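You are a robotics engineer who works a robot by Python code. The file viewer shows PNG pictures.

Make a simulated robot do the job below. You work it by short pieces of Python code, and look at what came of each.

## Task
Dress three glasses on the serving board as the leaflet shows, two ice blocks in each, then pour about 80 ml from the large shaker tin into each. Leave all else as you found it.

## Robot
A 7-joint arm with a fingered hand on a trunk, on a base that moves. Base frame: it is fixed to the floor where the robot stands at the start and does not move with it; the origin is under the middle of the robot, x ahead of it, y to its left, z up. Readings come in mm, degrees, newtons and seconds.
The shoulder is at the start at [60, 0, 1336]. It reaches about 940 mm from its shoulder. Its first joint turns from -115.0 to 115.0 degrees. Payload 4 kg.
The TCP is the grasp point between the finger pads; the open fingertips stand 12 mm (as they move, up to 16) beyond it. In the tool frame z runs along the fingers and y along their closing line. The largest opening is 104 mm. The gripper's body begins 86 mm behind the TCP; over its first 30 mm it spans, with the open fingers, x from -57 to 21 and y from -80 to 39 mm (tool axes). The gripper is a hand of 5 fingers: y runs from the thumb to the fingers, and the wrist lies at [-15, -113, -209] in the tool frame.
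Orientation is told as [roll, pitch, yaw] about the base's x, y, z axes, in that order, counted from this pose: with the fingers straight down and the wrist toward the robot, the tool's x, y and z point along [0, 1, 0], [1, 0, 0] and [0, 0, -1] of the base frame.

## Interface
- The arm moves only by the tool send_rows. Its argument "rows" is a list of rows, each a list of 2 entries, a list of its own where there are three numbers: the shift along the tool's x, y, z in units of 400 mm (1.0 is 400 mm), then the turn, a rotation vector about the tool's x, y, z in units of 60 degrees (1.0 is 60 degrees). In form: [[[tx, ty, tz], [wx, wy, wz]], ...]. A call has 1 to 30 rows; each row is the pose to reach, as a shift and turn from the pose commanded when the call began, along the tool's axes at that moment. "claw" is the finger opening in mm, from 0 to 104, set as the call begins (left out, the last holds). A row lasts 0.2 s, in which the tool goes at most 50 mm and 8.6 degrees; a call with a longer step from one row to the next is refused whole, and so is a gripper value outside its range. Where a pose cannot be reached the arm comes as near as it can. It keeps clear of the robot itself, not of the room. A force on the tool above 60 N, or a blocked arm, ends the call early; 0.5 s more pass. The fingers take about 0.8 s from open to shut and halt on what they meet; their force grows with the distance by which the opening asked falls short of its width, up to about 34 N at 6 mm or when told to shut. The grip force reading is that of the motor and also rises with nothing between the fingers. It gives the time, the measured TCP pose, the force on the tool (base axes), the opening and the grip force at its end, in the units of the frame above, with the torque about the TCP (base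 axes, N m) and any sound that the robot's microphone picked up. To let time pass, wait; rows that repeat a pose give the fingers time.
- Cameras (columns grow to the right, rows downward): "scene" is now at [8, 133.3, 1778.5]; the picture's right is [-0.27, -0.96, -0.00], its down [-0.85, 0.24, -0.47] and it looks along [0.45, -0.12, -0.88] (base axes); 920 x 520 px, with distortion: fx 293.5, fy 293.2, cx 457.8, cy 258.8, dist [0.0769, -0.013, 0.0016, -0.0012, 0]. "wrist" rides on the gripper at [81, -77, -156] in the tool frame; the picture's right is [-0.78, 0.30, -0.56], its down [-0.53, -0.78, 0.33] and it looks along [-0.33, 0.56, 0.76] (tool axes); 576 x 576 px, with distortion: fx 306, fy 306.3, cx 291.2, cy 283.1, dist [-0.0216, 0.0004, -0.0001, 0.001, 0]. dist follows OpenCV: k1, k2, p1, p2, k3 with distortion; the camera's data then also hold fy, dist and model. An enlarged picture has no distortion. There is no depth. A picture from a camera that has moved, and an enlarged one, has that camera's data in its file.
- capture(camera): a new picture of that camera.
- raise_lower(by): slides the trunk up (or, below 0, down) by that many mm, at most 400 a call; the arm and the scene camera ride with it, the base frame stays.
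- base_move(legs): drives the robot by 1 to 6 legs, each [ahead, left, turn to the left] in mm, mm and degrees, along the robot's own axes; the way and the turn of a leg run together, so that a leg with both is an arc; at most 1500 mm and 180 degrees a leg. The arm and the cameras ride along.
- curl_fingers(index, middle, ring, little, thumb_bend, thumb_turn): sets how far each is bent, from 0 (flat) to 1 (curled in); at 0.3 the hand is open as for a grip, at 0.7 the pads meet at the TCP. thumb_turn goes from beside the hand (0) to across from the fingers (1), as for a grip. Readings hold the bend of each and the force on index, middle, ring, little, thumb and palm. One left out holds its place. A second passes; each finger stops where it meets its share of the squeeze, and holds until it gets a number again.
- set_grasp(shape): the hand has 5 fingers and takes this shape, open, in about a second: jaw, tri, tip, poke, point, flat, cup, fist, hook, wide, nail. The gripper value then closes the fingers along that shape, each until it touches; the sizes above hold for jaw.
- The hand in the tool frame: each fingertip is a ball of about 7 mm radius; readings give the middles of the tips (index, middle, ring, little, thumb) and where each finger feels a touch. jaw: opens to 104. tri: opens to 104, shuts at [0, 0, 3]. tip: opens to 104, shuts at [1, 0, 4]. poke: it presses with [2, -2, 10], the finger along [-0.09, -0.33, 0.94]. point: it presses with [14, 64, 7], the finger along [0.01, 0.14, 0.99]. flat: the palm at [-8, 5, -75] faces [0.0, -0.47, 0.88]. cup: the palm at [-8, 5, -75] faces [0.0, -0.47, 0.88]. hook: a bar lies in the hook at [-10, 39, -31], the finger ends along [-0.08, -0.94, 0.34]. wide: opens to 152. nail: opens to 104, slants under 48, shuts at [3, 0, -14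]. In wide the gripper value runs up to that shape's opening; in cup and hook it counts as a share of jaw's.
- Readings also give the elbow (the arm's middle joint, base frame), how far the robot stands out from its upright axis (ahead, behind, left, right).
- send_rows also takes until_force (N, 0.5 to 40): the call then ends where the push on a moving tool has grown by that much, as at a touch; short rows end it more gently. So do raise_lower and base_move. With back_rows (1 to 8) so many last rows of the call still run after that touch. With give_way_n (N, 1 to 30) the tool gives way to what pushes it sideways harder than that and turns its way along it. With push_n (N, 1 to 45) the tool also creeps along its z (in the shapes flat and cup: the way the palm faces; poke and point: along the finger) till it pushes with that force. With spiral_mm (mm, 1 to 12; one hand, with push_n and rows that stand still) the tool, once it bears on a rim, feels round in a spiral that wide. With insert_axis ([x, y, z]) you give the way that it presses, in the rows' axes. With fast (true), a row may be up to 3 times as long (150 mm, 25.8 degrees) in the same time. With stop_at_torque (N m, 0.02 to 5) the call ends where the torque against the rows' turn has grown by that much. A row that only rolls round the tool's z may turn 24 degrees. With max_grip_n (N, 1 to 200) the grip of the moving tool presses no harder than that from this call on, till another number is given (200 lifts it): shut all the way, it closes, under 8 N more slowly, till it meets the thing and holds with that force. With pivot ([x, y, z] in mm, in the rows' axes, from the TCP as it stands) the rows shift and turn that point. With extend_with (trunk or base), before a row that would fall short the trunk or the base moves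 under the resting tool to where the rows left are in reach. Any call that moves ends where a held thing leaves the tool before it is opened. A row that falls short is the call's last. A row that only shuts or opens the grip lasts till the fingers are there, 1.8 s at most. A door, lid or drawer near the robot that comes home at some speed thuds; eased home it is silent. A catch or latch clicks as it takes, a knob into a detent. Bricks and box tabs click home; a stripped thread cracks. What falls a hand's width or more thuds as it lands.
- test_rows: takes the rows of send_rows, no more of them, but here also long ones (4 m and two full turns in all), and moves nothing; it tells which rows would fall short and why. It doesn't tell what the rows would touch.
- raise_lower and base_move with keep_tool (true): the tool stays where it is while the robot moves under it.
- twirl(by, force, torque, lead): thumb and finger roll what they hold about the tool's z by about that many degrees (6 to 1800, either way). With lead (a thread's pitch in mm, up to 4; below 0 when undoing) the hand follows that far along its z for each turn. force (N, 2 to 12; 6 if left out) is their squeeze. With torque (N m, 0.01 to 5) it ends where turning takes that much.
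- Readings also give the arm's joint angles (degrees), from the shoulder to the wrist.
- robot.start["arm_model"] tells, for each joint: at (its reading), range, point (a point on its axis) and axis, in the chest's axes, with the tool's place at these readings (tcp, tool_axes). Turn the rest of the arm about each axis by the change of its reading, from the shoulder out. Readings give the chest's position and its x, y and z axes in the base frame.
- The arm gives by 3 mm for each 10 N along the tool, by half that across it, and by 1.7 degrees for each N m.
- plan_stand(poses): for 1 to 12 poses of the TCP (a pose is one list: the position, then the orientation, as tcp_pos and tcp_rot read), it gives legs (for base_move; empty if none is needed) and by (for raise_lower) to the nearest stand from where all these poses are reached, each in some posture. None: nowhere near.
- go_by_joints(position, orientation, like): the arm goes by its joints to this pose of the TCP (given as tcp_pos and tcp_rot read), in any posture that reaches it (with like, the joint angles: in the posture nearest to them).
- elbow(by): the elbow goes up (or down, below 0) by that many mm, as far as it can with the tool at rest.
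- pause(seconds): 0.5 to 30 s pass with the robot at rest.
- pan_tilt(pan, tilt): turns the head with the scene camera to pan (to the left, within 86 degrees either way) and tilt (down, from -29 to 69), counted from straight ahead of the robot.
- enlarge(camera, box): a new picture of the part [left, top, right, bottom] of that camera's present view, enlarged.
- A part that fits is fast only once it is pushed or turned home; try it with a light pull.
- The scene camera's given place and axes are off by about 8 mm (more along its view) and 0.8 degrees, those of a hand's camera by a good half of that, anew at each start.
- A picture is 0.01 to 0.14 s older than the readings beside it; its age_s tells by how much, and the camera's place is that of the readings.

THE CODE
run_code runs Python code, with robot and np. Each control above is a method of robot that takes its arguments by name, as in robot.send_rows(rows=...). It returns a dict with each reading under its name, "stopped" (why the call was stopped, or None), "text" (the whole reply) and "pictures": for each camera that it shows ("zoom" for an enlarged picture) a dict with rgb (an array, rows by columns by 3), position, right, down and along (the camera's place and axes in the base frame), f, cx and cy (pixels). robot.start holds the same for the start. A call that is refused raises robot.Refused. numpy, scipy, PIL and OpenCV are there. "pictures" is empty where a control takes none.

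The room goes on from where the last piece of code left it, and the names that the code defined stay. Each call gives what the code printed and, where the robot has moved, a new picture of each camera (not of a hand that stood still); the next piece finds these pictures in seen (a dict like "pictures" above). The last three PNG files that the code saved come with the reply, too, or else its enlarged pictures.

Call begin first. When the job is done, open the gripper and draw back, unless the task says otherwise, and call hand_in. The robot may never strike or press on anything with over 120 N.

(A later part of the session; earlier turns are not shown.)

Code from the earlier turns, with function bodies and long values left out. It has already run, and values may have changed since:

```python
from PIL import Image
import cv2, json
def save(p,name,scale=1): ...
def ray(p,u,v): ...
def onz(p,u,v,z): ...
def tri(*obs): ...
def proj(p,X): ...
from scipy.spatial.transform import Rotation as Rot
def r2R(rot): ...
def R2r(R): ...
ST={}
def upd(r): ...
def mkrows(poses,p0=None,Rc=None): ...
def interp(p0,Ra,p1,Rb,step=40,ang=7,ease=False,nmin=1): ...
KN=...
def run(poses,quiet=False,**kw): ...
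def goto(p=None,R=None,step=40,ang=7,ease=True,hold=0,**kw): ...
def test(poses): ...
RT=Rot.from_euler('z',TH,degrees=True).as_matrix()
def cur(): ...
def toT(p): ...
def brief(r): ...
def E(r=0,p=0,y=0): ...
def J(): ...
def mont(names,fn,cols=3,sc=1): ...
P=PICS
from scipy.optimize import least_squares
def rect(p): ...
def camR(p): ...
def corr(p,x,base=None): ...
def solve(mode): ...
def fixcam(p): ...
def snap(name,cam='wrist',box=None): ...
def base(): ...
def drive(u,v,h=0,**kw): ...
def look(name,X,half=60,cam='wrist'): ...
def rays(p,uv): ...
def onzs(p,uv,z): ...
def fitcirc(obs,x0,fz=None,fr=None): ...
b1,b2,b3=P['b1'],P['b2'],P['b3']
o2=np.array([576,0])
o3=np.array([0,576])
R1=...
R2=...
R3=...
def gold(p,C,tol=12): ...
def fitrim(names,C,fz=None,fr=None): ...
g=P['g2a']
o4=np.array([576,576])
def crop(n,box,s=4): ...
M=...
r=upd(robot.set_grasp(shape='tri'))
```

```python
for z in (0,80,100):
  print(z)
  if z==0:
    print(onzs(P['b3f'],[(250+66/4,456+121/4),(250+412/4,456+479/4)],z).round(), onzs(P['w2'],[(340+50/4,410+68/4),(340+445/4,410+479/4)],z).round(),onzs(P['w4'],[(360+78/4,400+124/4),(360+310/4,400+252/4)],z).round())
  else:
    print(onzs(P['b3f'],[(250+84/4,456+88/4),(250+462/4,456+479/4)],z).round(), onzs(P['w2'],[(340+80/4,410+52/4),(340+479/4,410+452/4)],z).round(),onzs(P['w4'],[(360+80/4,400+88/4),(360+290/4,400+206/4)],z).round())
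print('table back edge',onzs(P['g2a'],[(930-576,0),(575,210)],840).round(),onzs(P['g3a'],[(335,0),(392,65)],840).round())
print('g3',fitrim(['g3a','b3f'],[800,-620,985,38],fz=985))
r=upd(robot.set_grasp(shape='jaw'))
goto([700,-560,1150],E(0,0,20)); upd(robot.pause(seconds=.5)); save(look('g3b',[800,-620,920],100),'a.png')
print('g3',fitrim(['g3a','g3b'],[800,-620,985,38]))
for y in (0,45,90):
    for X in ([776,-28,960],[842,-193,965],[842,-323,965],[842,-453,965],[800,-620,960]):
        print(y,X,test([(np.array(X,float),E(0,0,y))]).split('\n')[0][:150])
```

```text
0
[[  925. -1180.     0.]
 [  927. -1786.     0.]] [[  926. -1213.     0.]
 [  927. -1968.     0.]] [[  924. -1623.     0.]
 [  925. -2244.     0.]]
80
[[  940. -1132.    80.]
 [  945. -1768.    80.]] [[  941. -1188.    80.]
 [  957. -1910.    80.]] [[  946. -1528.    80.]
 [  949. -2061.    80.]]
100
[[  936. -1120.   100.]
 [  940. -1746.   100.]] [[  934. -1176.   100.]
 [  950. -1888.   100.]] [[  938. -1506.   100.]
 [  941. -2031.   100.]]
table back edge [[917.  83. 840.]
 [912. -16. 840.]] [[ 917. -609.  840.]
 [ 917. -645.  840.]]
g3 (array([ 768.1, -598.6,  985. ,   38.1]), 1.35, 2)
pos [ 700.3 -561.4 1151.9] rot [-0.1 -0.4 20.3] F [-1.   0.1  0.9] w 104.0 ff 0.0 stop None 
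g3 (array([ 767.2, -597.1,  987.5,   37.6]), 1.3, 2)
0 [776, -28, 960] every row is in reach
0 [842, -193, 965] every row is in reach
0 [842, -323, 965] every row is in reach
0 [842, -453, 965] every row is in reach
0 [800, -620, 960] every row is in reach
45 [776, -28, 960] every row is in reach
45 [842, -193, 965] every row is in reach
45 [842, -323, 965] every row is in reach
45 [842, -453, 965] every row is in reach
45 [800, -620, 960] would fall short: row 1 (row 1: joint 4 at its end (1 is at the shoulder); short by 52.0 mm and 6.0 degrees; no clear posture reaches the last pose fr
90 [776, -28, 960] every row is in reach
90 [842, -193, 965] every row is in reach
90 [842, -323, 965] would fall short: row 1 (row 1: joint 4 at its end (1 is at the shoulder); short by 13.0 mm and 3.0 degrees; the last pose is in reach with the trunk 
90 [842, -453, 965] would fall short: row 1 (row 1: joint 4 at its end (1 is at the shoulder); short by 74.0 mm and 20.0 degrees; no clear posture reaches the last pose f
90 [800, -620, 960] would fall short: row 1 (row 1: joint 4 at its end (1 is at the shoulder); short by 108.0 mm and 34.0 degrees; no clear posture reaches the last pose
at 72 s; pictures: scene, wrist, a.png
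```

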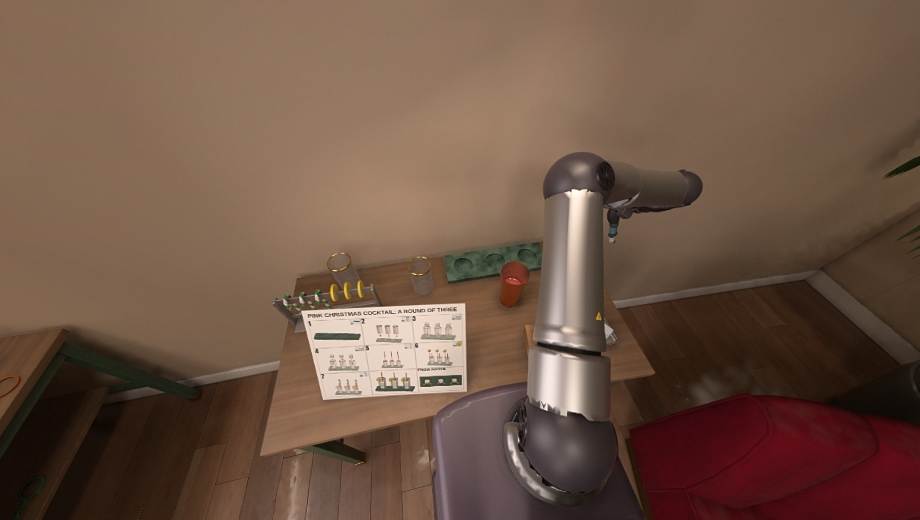

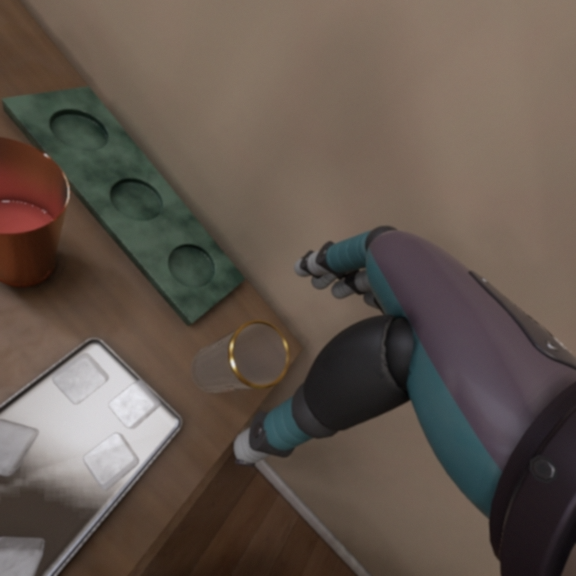

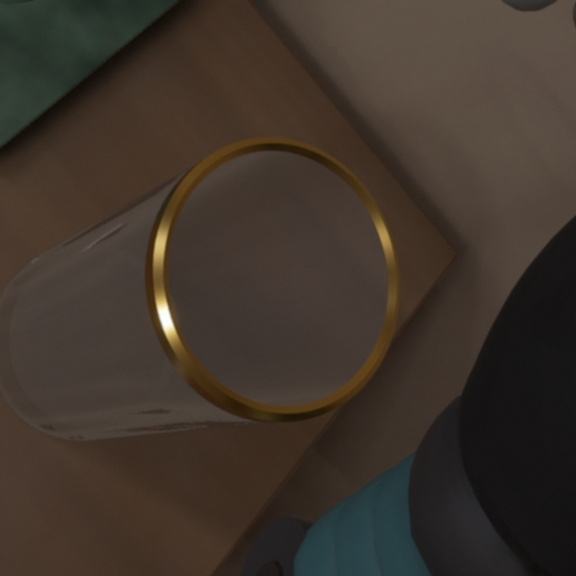

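```python
EST={'p':None,'R':None}
def meas(): return RT.T@np.array(ST['tcp_pos'],float), RT.T@r2R(ST['tcp_rot'])
def upd(r,pred=None):
    if 'tcp_pos' in r:
        ST.update({k:v for k,v in r.items() if k not in('pictures','text')})
        p,R=meas()
        if pred is None and EST['p'] is not None: pred=(EST['p'],EST['R']); g=0.15
        else: g=0.45
        if pred is not None:
            dp=p-pred[0]; dr=Rot.from_matrix(R@pred[1].T).as_rotvec(degrees=True)
            if np.linalg.norm(dp)<3.0 and np.linalg.norm(dr)<0.8:
                p=pred[0]+g*dp; R=Rot.from_rotvec(g*dr,degrees=True).as_matrix()@pred[1]
        EST['p'],EST['R']=p,R
    return r
def cur(): return EST['p'].copy(),EST['R'].copy()
def run(poses,quiet=False,**kw):
    r=None
    for i in range(0,len(poses),30):
        ch=poses[i:i+30]
        r=robot.send_rows(rows=mkrows(ch),**kw)
        upd(r,(np.array(ch[-1][0],float),ch[-1][1]) if not r['stopped'] else (np.zeros(3),np.eye(3)))
        if r['stopped']: break
    if not quiet or r['stopped']: brief(r)
    return r
def wait(s=0.5): return upd(robot.pause(seconds=s))
def grip(w,n=3,**kw):
    r=run([cur()]*n,claw=w,**kw); print('   tips',r['fingertips'],'ff',r['finger forces']); return r
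def Fz(s=1.0):
    r=wait(s); return (RT.T@np.array(r['ft_force'])).round(2),(RT.T@np.array(r['wrist_torque'])).round(3)
def tips():
    p,R=cur(); return np.array([p+R@np.array(f) for f in ST['fingertips']])
wait()
goto([767.5,-590.5,1030],E(0,0,0)); J(); wait()
save(look('g3c',[767.5,-597.5,970],100),'a.png')
print(fitrim(['g3c'],[767.5,-597.5,986.5,38],fz=986.5), fitrim(['g3a','g3b','g3c'],[767.5,-597.5,986.5,38]))
print(Fz(2))
```

```text
pos [ 766.6 -590.4 1029.6] rot [ 0.   0.1 -0. ] F [-0.5 -0.3  0.7] w 104.0 ff 0.1 stop None 
joints [19.5, 79.0, -48.3, 59.4, -81.4, -54.3, 90.2] elbow [ 525. -322. 1402.] trunk [-916.0, 74.0]
(array([ 767.8, -597. ,  986.5,   37.7]), 1.26, 1) (array([ 767.1, -596.9,  987.7,   37.6]), 1.29, 3)
(array([ 0.3 ,  0.41, -0.8 ]), array([-0.008, -0.018,  0.01 ]))
at 76 s; pictures: scene, wrist, a.png
```

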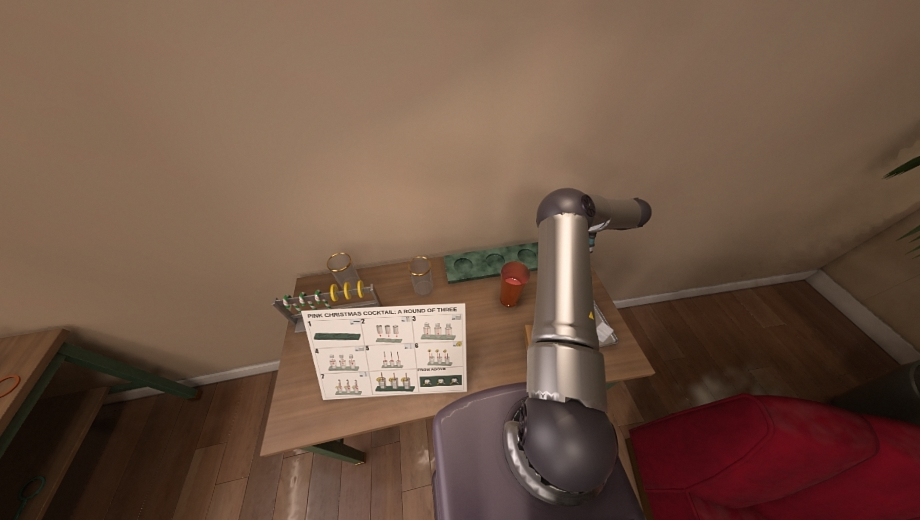

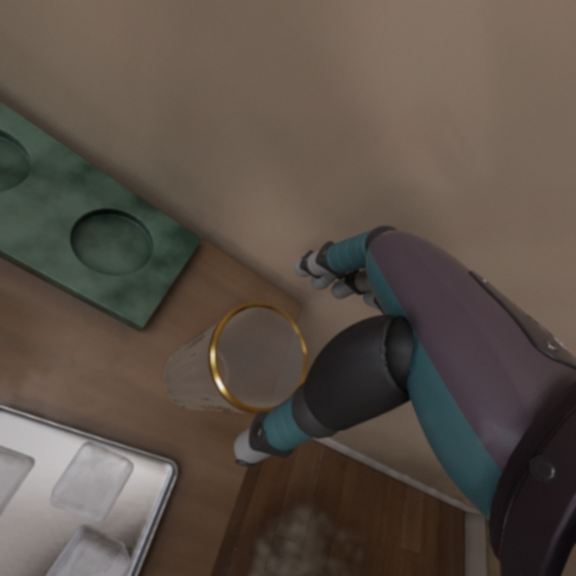

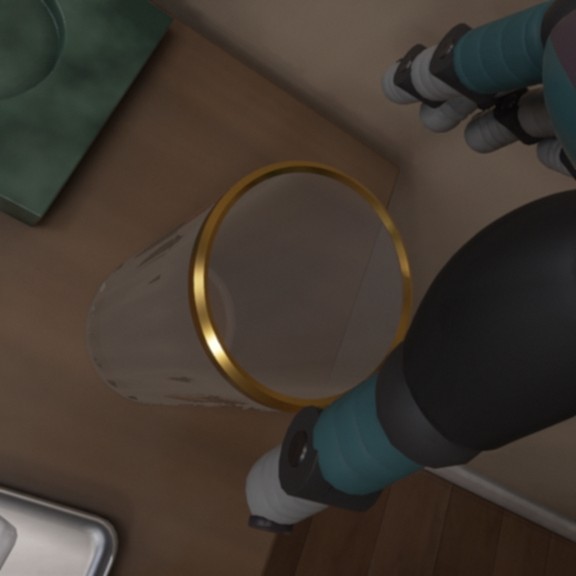

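```python
for i in range(3): print(Fz(3))
r=goto([767.3,-590.2,958],E(0,0,0),step=15,until_force=4)
snap('g3pre')
r=grip(60,n=5,max_grip_n=15); print(r['text'])
```

```text
(array([0.93, 0.35, 0.9 ]), array([-0.005,  0.013, -0.03 ]))
(array([0.17, 0.14, 0.9 ]), array([-0.018,  0.008,  0.04 ]))
(array([ 0.72, -0.11,  0.2 ]), array([-0.013, -0.005, -0.04 ]))
pos [ 768.9 -589.2  961.5] rot [ 0.1  0.3 -0.1] F [-0.6  0.7 -0.1] w 104.0 ff 0.1 stop None 
pos [ 768.8 -589.2  961.4] rot [ 0.1  0.1 -0.1] F [ 0.1 -0.4 -0.5] w 69.3 ff 15.1 stop None ['mean force: [-0.91, -0.23, 0.03]', 'touch: [[3.3, 38.5, 3.9], [-11.2, 38.7, 2.5], [-24.9, 35.1, 0.2], -, [-0.7, -36.4, 3.0]]']
   tips [[6.2, 42.4, 4.0], [-11.0, 43.6, 4.2], [-27.8, 40.0, 0.1], [-42.3, 41.1, -12.2], [0.3, -41.1, 3.1]] ff [5.7, 4.1, 1.2, 0.0, 11.8, 0.0]
t: 90.7
tcp_pos: [943.4, -219.1, 961.2]
tcp_rot: [0.0, -0.1, 24.3]
ft_force: [0.2, -0.3, -0.5]
mean force: [-0.91, -0.23, 0.03]
wrist_torque: [-0.02, 0.07, -0.04]
gripper_width: 69.3
finger_force: 15.1
shape: jaw
bend: [0.43, 0.42, 0.45, 0.46, 0.45, 0.99]
finger forces: [5.7, 4.1, 1.2, 0.0, 11.8, 0.0]
fingertips: [[6.2, 42.4, 4.0], [-11.0, 43.6, 4.2], [-27.8, 40.0, 0.1], [-42.3, 41.1, -12.2], [0.3, -41.1, 3.1]]
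touch: [[3.3, 38.5, 3.9], [-11.2, 38.7, 2.5], [-24.9, 35.1, 0.2], -, [-0.7, -36.4, 3.0]]
joint angles: [21.9, 86.5, -45.0, 54.2, -77.5, -50.0, 86.8]
elbow: [617.6, -86.5, 1356.8]
joints allow a turn about the tool's z of: [50.0, -40.0]
trunk travel left (down, up): [-916.0, 74.0]
robot x, y, heading: [216.3, -125.7, 24.2]
stands out: [699.0, 276.0, 276.0, 445.0]
chest position: [217.5, -124.6, 1336.9]
chest axes: [[0.9138, 0.4061, -0.002], [-0.4061, 0.9138, 0.0006], [0.0021, 0.0003, 1.0]]
head pan, tilt: [-10.0, 52.1]
at 91 s; pictures: scene, wrist
```

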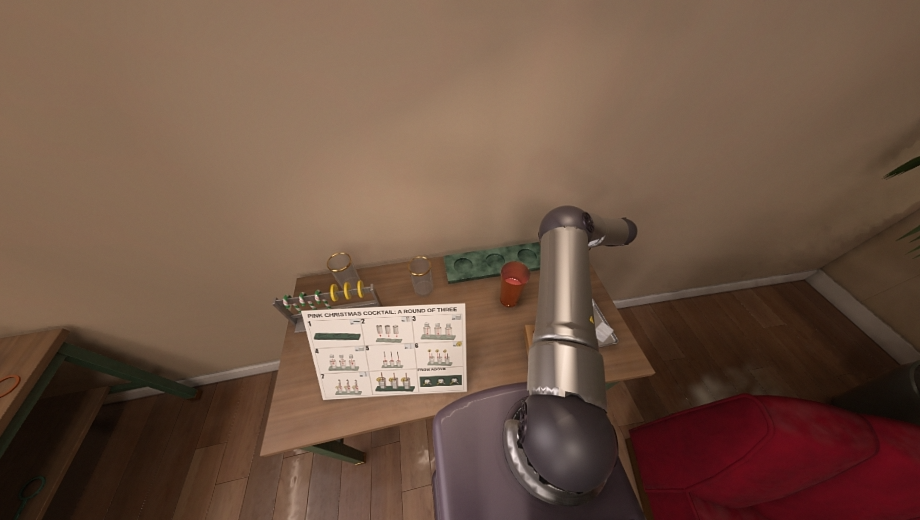

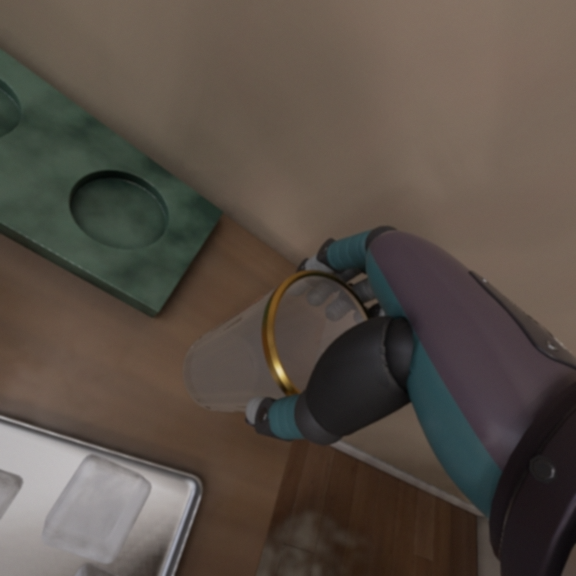

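```python
def Fz(s=1.0):
    r=wait(s); return (RT.T@np.array(r.get('mean force',r['ft_force']))).round(2),(RT.T@np.array(r['wrist_torque'])).round(3)
look('h0',[767.5,-597.5,920],110)
p,R=cur(); goto(p+[0,0,45],step=12)
for i in range(3): print(Fz(2))
print(ST['fingertips'],ST['finger forces'])
look('h1',[767.5,-597.5,965],110)
mont(['h0','h1'],'a.png',2,1.5)
```

```text
pos [ 768.2 -589.7 1005.5] rot [ 0.1 -0.  -0.1] F [-0.3 -0.4 -3.4] w 69.4 ff 15.0 stop None ['touch: [[4.6, 38.1, 4.3], [-11.7, 39.2, 4.1], [-25.6, 35.1, 0.1], -, [-0.9, -36.0, 3.0]]']
(array([ 0.07, -0.1 , -3.78]), array([0.067, 0.003, 0.03 ]))
(array([-0.  , -0.1 , -3.67]), array([-0.003, -0.031,  0.   ]))
(array([ 0.03,  0.03, -3.77]), array([-0.004, -0.009,  0.03 ]))
[[6.2, 42.4, 4.0], [-11.0, 43.6, 4.2], [-27.9, 40.2, -0.4], [-42.3, 41.1, -12.2], [1.3, -41.2, 2.9]] [6.2, 4.0, 1.1, 0.1, 11.1, 0.0]
at 99 s; pictures: scene, wrist, a.png
```

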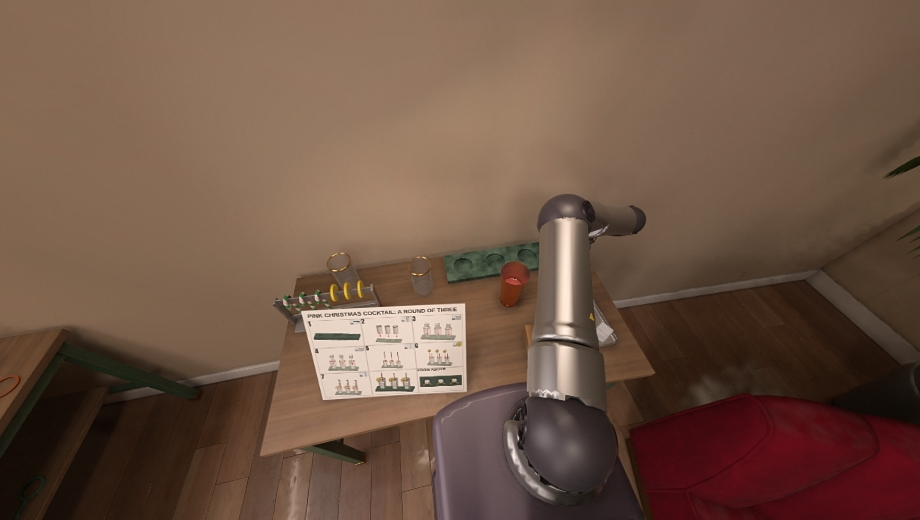

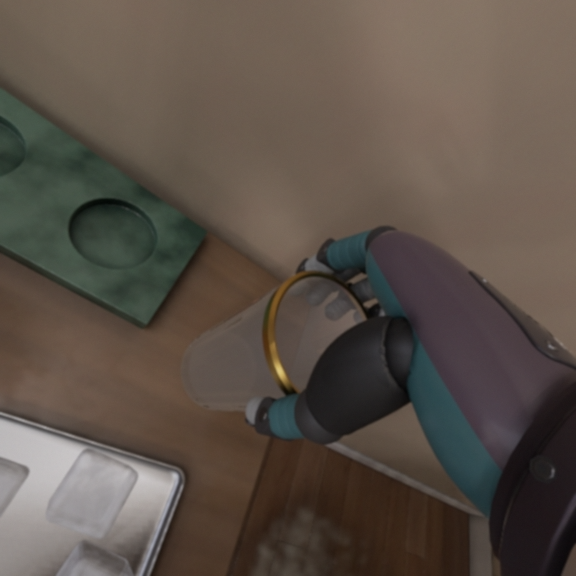

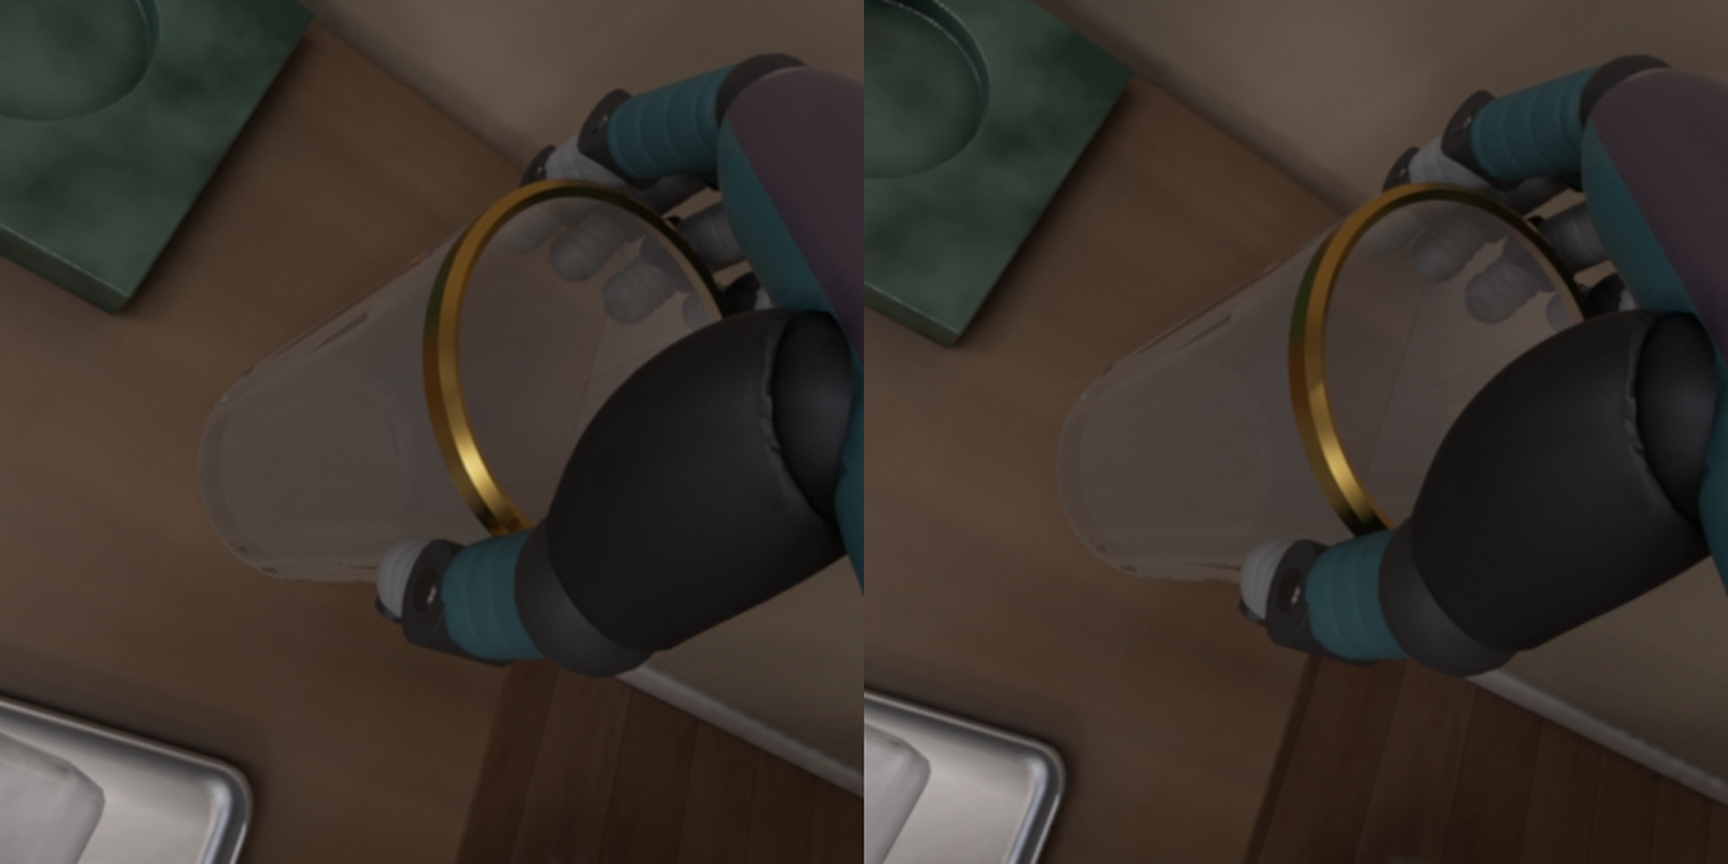

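```python
def circ(C,r,n=72):
    a=np.linspace(0,2*np.pi,n); return np.array(C[:3],float)+r*np.stack([np.cos(a),np.sin(a),0*a],1)
def over(name,curves,fn=None,sc=2,gamma=0.7,dots=True):
    p=P[name]; im=(255*(p['rgb']/255.)**gamma).astype(np.uint8); im=cv2.resize(im,None,fx=sc,fy=sc,interpolation=cv2.INTER_CUBIC)
    cols=[(255,0,0),(0,255,255),(255,255,0),(0,255,0),(255,0,255),(80,80,255)]
    for k,c in enumerate(curves):
        uv=(proj(p,c)+0.5)*sc-0.5
        for q in uv:
            if np.all(np.abs(q)<1e4): cv2.circle(im,(int(round(q[0])),int(round(q[1]))),1,cols[k%6],-1)
    if fn: Image.fromarray(im).save(fn)
    return im
REC=[np.array([841.8,-193,857.]),np.array([842,-323,857.]),np.array([842.5,-453,857.])]
h=P['h0']
print('base on table',fitcirc([(h,np.array([(232,381),(205,425),(199,470),(212,525),(245,565)])/1.5)],[767,-597,840,35],fz=840),fitcirc([(h,np.array([(232,381),(205,425),(199,470),(212,525),(245,565)])/1.5)],[767,-597,840,35],fz=840,fr=35))
print(fitrim(['h0'],[767.5,-597.5,986.5,38],fz=986.5,fr=37.7),fitrim(['h1'],[767.5,-597.5,1030.5,38],fz=1030.5,fr=37.7),cur()[0])
goto([842.5,-453+7,1005],step=25); goto([842.5,-453+7,988],step=15); wait()
look('p0',REC[2]+[0,0,10],70)
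over('p0',[circ(REC[2],37.5)],'a.png')
```

```text
base on table (array([ 769. , -598.7,  840. ,   37.5]), 0.09) (array([ 767.5, -596.2,  840. ,   35. ]), 0.37)
(array([ 770.1, -598. ,  986.5,   37.7]), 1.64, 1) (array([ 770.2, -599.2, 1030.5,   37.7]), 1.56, 1) [ 767.85587198 -589.92297983 1005.12993872]
pos [ 843.  -445.7 1005.4] rot [ 0.  -0.1 -0.1] F [-0.9 -0.9 -2.9] w 70.7 ff 15.1 stop None ['touch: [[3.6, 38.0, 3.8], [-10.9, 39.6, 4.5], [-26.2, 34.8, -0.6], -, [-0.7, -35.7, 3.2]]']
pos [ 842.7 -446.4  987.5] rot [ 0.  -0.1 -0.1] F [ 0.1 -0.3 -3.7] w 70.7 ff 15.2 stop None ['touch: [[3.5, 38.2, 3.7], [-11.5, 39.3, 4.0], [-25.9, 34.3, 0.0], -, [-1.2, -35.1, 2.6]]']
at 103 s; pictures: scene, wrist, a.png
```

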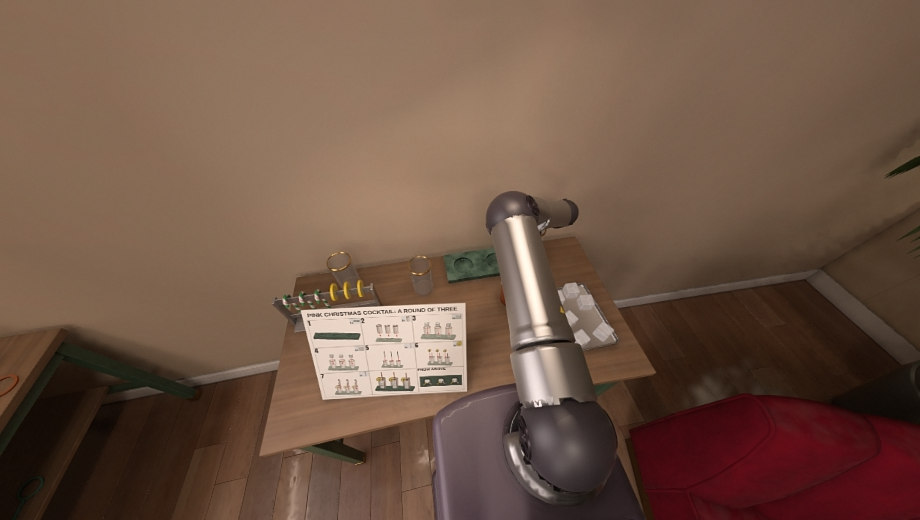

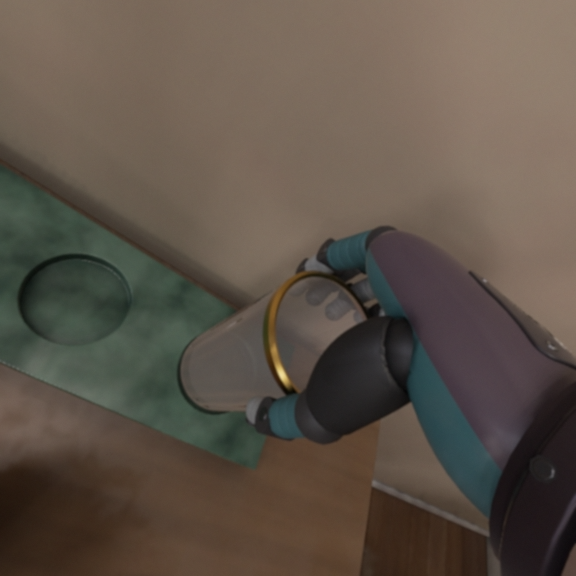

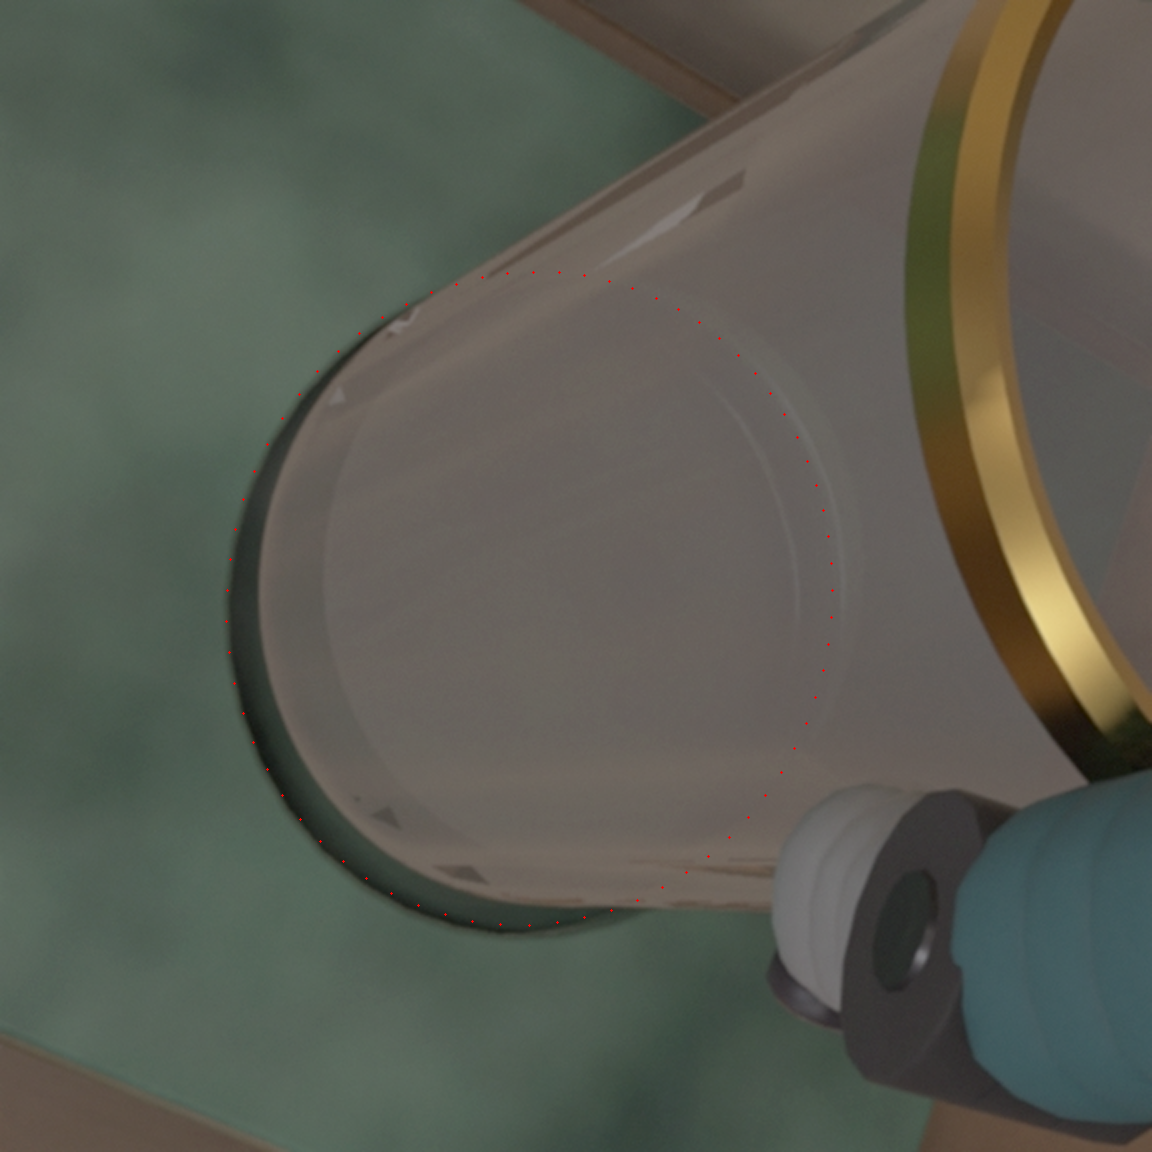

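```python
h=P['p0']
gb=np.array([(360,350),(300,425),(268,510),(258,590),(275,705),(320,795),(380,857),(450,892)])/2
rc=np.array([(370,328),(300,397),(250,490),(228,610),(245,720),(300,825),(400,903),(510,934),(600,922)])/2
print('glass',fitcirc([(h,gb)],[842,-453,866,35],fz=866),'with far',fitcirc([(h,np.vstack([gb,np.array([(862,560),(835,430),(760,325)])/2]))],[842,-453,866,35],fz=866))
print('recess',fitcirc([(h,rc)],[842,-453,857,37],fz=857),fitcirc([(h,rc)],[842,-453,857,37],fz=857,fr=37.5))
```

```text
glass (array([ 842.3, -452.6,  866. ,   36.2]), 0.1) with far (array([ 843.1, -453.4,  866. ,   37.1]), 0.29)
recess (array([ 842.3, -453.9,  857. ,   38. ]), 0.07) (array([ 841.9, -453.5,  857. ,   37.5]), 0.18)
at 103 s; pictures: none, as the robot has not moved
```

```python
p,R=cur()
ps=[(p+[-0.4,-0.9,-d],R) for d in (2,5,8,10,12,14,16,18,20,22,24,26)]
r=run(ps,until_force=3); print(Fz(1), cur()[0])
look('p1',REC[2]+[0,0,10],70); over('p1',[circ(REC[2],38)],'a.png',sc=1)
```

```text
pos [ 843.3 -446.7  970.3] rot [ 0.  -0.2 -0.1] F [-0.6  0.2 -1.7] w 70.7 ff 15.3 stop stopped in row 10: the force on the tool changed by as much as was asked; the commanded pose now lies on the row's line, as far along as the tool got ['touch: [[4.5, 37.7, 4.4], [-11.1, 38.9, 4.1], [-26.0, 34.3, 0.0], -, [-1.2, -36.4, 3.5]]', "stopped in row 10: the force on the tool changed by as much as was asked; the commanded pose now lies on the row's line, as far along as the tool got"]
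(array([ 0.19,  0.51, -2.21]), array([ 0.023, -0.021,  0.03 ])) [ 843.30215534 -446.69941228  970.315     ]
at 106 s; pictures: scene, wrist, a.png
```

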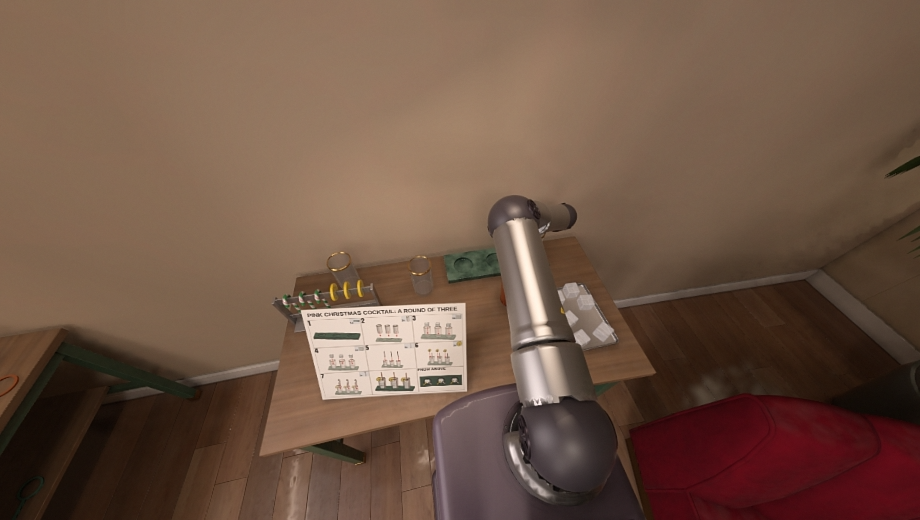

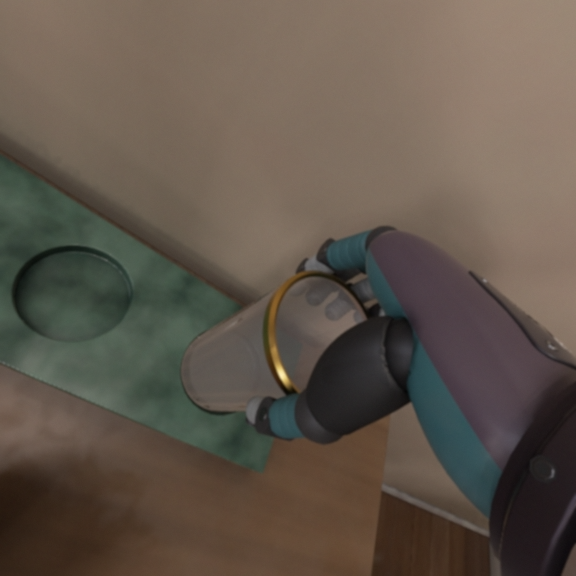

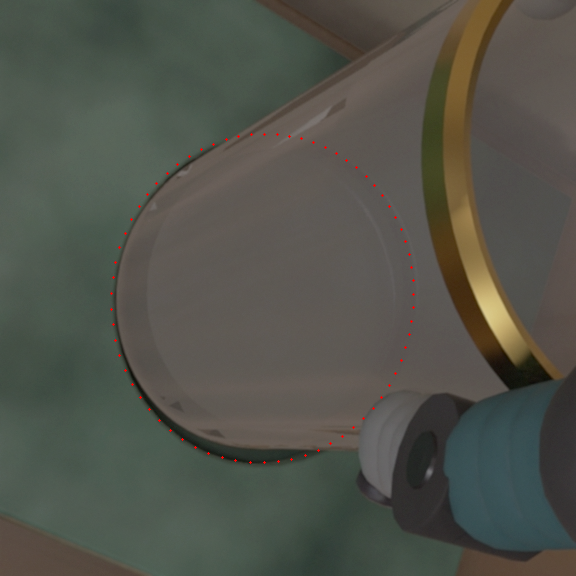

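```python
p,R=cur(); run([(p+[0,0,-0.7],R)]*2); print(Fz(1))
grip(100,n=4)
p,R=cur(); goto(p+[0,0,75],step=20); wait()
look('q0',REC[2]+[0,0,80],110)
print(fitrim(['q0'],[842.5,-453.5,995.5,37.7],fz=995.5),fitrim(['q0'],[842.5,-453.5,995.5,37.7],fr=37.7))
over('q0',[circ(REC[2],38),circ(REC[2]+[0,0,138.5],38)],'a.png',sc=1)
```

```text
pos [ 843.1 -446.7  969.9] rot [ 0.  -0.2 -0.1] F [ 0.5  0.8 -1.7] w 70.7 ff 14.7 stop None ['touch: [[3.6, 37.8, 4.9], [-10.7, 39.0, 3.4], [-24.8, 34.9, 0.6], -, [-0.9, -35.4, 3.5]]']
(array([ 0.47,  0.57, -1.74]), array([-0.002, -0.076,  0.02 ]))
pos [ 842.3 -446.6  969. ] rot [ 0.  -0.2 -0.1] F [ 0.3  1.3 -0.1] w 95.5 ff 0.0 stop None ['mean force: [0.41, 0.64, 0.23]']
   tips [[4.5, 57.4, 2.4], [-10.2, 57.2, 4.0], [-27.1, 57.7, 1.2], [-42.7, 56.7, -18.8], [1.0, -58.0, 1.9]] ff [0.0, 0.0, 0.1, 0.0, 0.1, 0.0]
pos [ 842.7 -446.4 1044.8] rot [ 0.  -0.2 -0.1] F [ 0.2  0.5 -0.2] w 95.1 ff 0.0 stop None 
(array([ 843.8, -453.1,  995.5,   37.6]), 1.26, 1) (array([ 843.9, -453.1,  995.5,   37.7]), 1.26, 1)
at 112 s; pictures: scene, wrist, a.png
```

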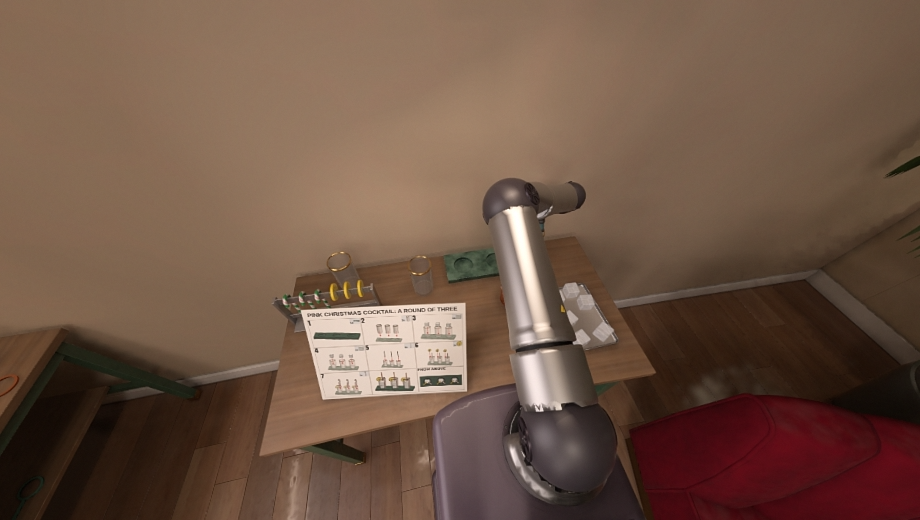

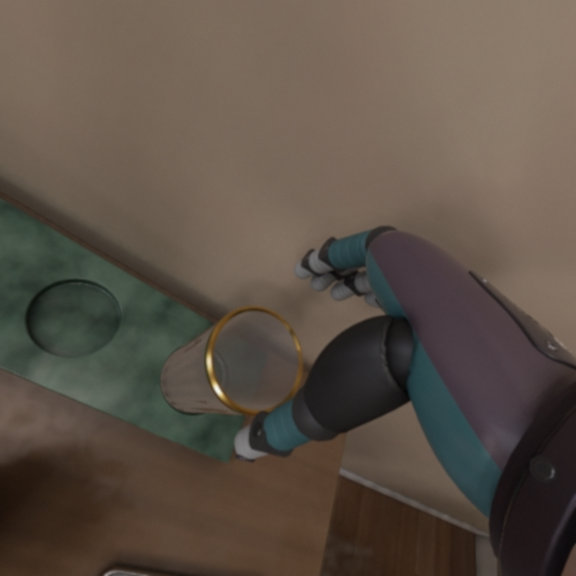

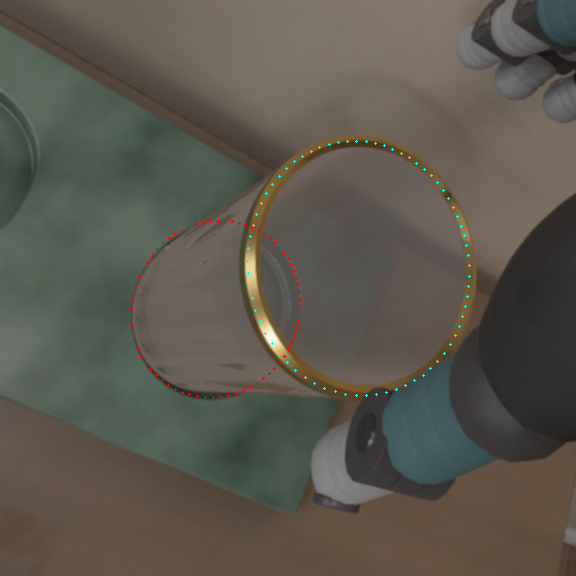

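```python
G3=np.array([843.5,-453.2,995.5])
def brief(r):
    ex=[l for l in r['text'].split('\n') if l.split(':')[0] not in KN and not l.startswith('joints allow') and not l.startswith('stopped')]
    p,R=cur()
    print('pos',p.round(1),'rot',R2r(R).round(1),'F',(RT.T@np.array(r['ft_force'])).round(1),'w',r['gripper_width'],'ff',r['finger_force'],'STOP '+r['stopped'][:110] if r['stopped'] else '',ex if ex else '')
goto([800,-440,1070],E(0,0,0),claw=104); goto([776,-20.5,1070],E(0,0,0)); goto([776,-20.5,1030],E(0,0,0)); J(); wait()
look('g2c',[776,-27.6,970],100)
C,e,_=fitrim(['g2c'],[776,-27.6,986.5,38],fz=986.5); print(C,e)
print(RT.T@np.array(ST['elbow']))
```

```text
pos [ 800.3 -439.9 1070.2] rot [ 0.  0. -0.] F [0.5 0.8 0.1] w 100.7 ff 0.2  
pos [ 775.9  -20.2 1069.6] rot [ 0.   0.1 -0. ] F [ 0.3 -0.   0.5] w 100.6 ff 0.1  
pos [ 775.6  -20.4 1030. ] rot [ 0.   0.1 -0. ] F [ 0.5 -0.6 -0.5] w 100.6 ff 0.1  
joints [-45.8, 62.8, -36.3, 90.4, -85.2, -11.1, 124.6] elbow [ 425.   15. 1492.] trunk [-913.0, 77.0]
[776.8 -28.5 986.5  37.8] 1.23
[ 424.66604358   15.33856025 1492.3       ]
at 119 s; pictures: scene, wrist, 178_zoom.png
```

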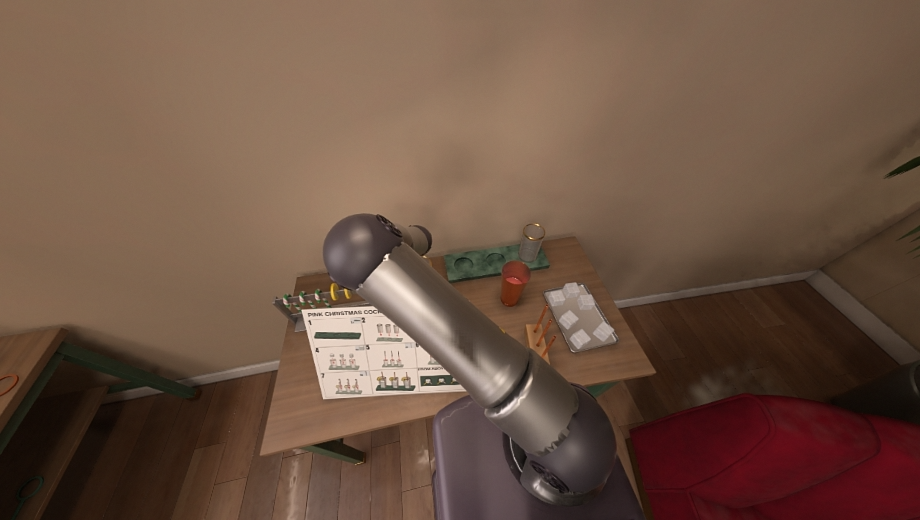

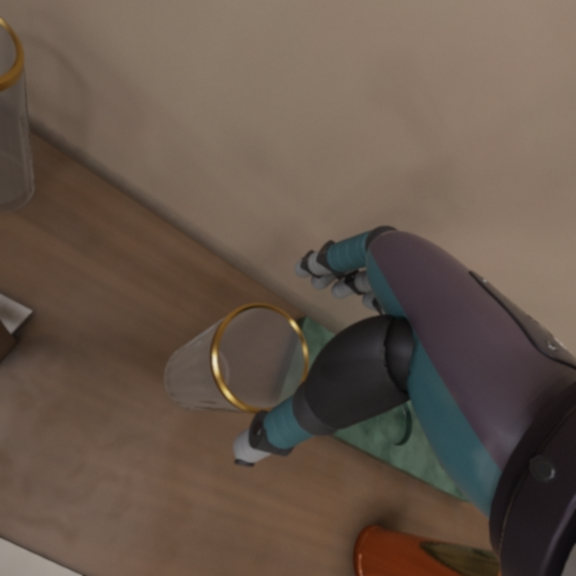

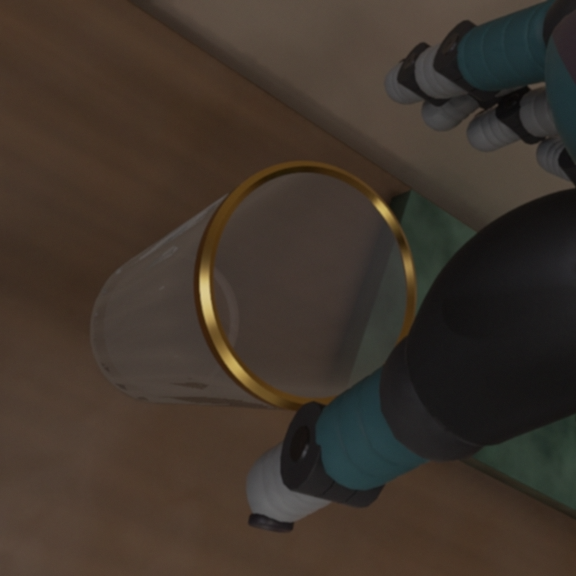

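```python
r=goto([776.5,-21.3,960],E(0,0,0),step=15,until_force=4,hold=1)
assert not r['stopped']
r=grip(60,n=5,max_grip_n=15)
ZG=cur()[0][2]; print(ZG)
p,R=cur(); goto(p+[0,0,50],step=12); print(Fz(1))
goto([838,-200,1010],step=25); goto([842,-316.5,1010],step=25); goto([842,-316.5,ZG+26],step=15); wait()
look('p0',REC[1]+[0,0,10],70)
p,R=cur()
over('p0',[circ(REC[1],38),circ(p+[0,-6.5,-(ZG-840)],36.6)],'a.png')
```

```text
pos [776.4 -22.1 959.8] rot [-0.1 -0.  -0. ] F [ 0.1 -0.2  0.3] w 100.6 ff 0.1  
pos [776.1 -22.6 959.8] rot [-0.1 -0.2 -0.1] F [ 0.1 -0.4  0.3] w 80.8 ff 15.0  ['mean force: [-0.16, -0.27, 0.31]', 'touch: [[5.5, 38.0, 4.2], [-10.0, 38.7, 4.1], -, -, [0.2, -34.8, -31.0]]']
   tips [[6.9, 42.9, 3.5], [-10.5, 44.4, 4.5], [-26.9, 40.7, 1.4], [-43.4, 42.3, -11.4], [0.4, -40.9, 5.3]] ff [8.5, 2.6, 0.1, 0.0, 9.9, 0.0]
959.7660000000001
pos [ 776.   -22.9 1009.8] rot [-0.2 -0.2 -0.1] F [-0.1 -0.  -4.8] w 70.4 ff 15.1  ['touch: [[4.9, 34.4, 4.3], [-9.8, 36.4, 4.4], [-24.8, 32.0, -0.3], -, [-1.1, -38.0, 4.5]]']
(array([ 0.07,  0.08, -3.73]), array([ 0.005, -0.013,  0.03 ]))
pos [ 838.7 -200.6 1009.8] rot [-0.2 -0.1 -0.1] F [ 0.  -0.1 -3.8] w 70.4 ff 15.5  ['touch: [[4.6, 35.3, 3.6], [-9.8, 37.2, 4.3], [-23.8, 32.1, 0.1], -, [-1.0, -38.3, 3.9]]']
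pos [ 842.  -316.3 1009.6] rot [-0.1 -0.1 -0.1] F [-1.1 -0.2 -3.4] w 70.0 ff 14.9  ['touch: [[5.6, 35.1, 3.6], [-9.8, 35.3, 4.3], [-25.2, 32.2, -0.4], -, [-1.0, -38.1, 2.9]]']
pos [ 841.8 -316.6  985.6] rot [-0.2 -0.1 -0.1] F [-0.2 -0.1 -3.8] w 70.2 ff 15.3  ['touch: [[4.9, 35.7, 4.8], [-9.6, 35.6, 4.4], [-23.5, 31.6, 0.3], -, [-0.9, -38.2, 3.3]]']
at 134 s; pictures: scene, wrist, a.png
```

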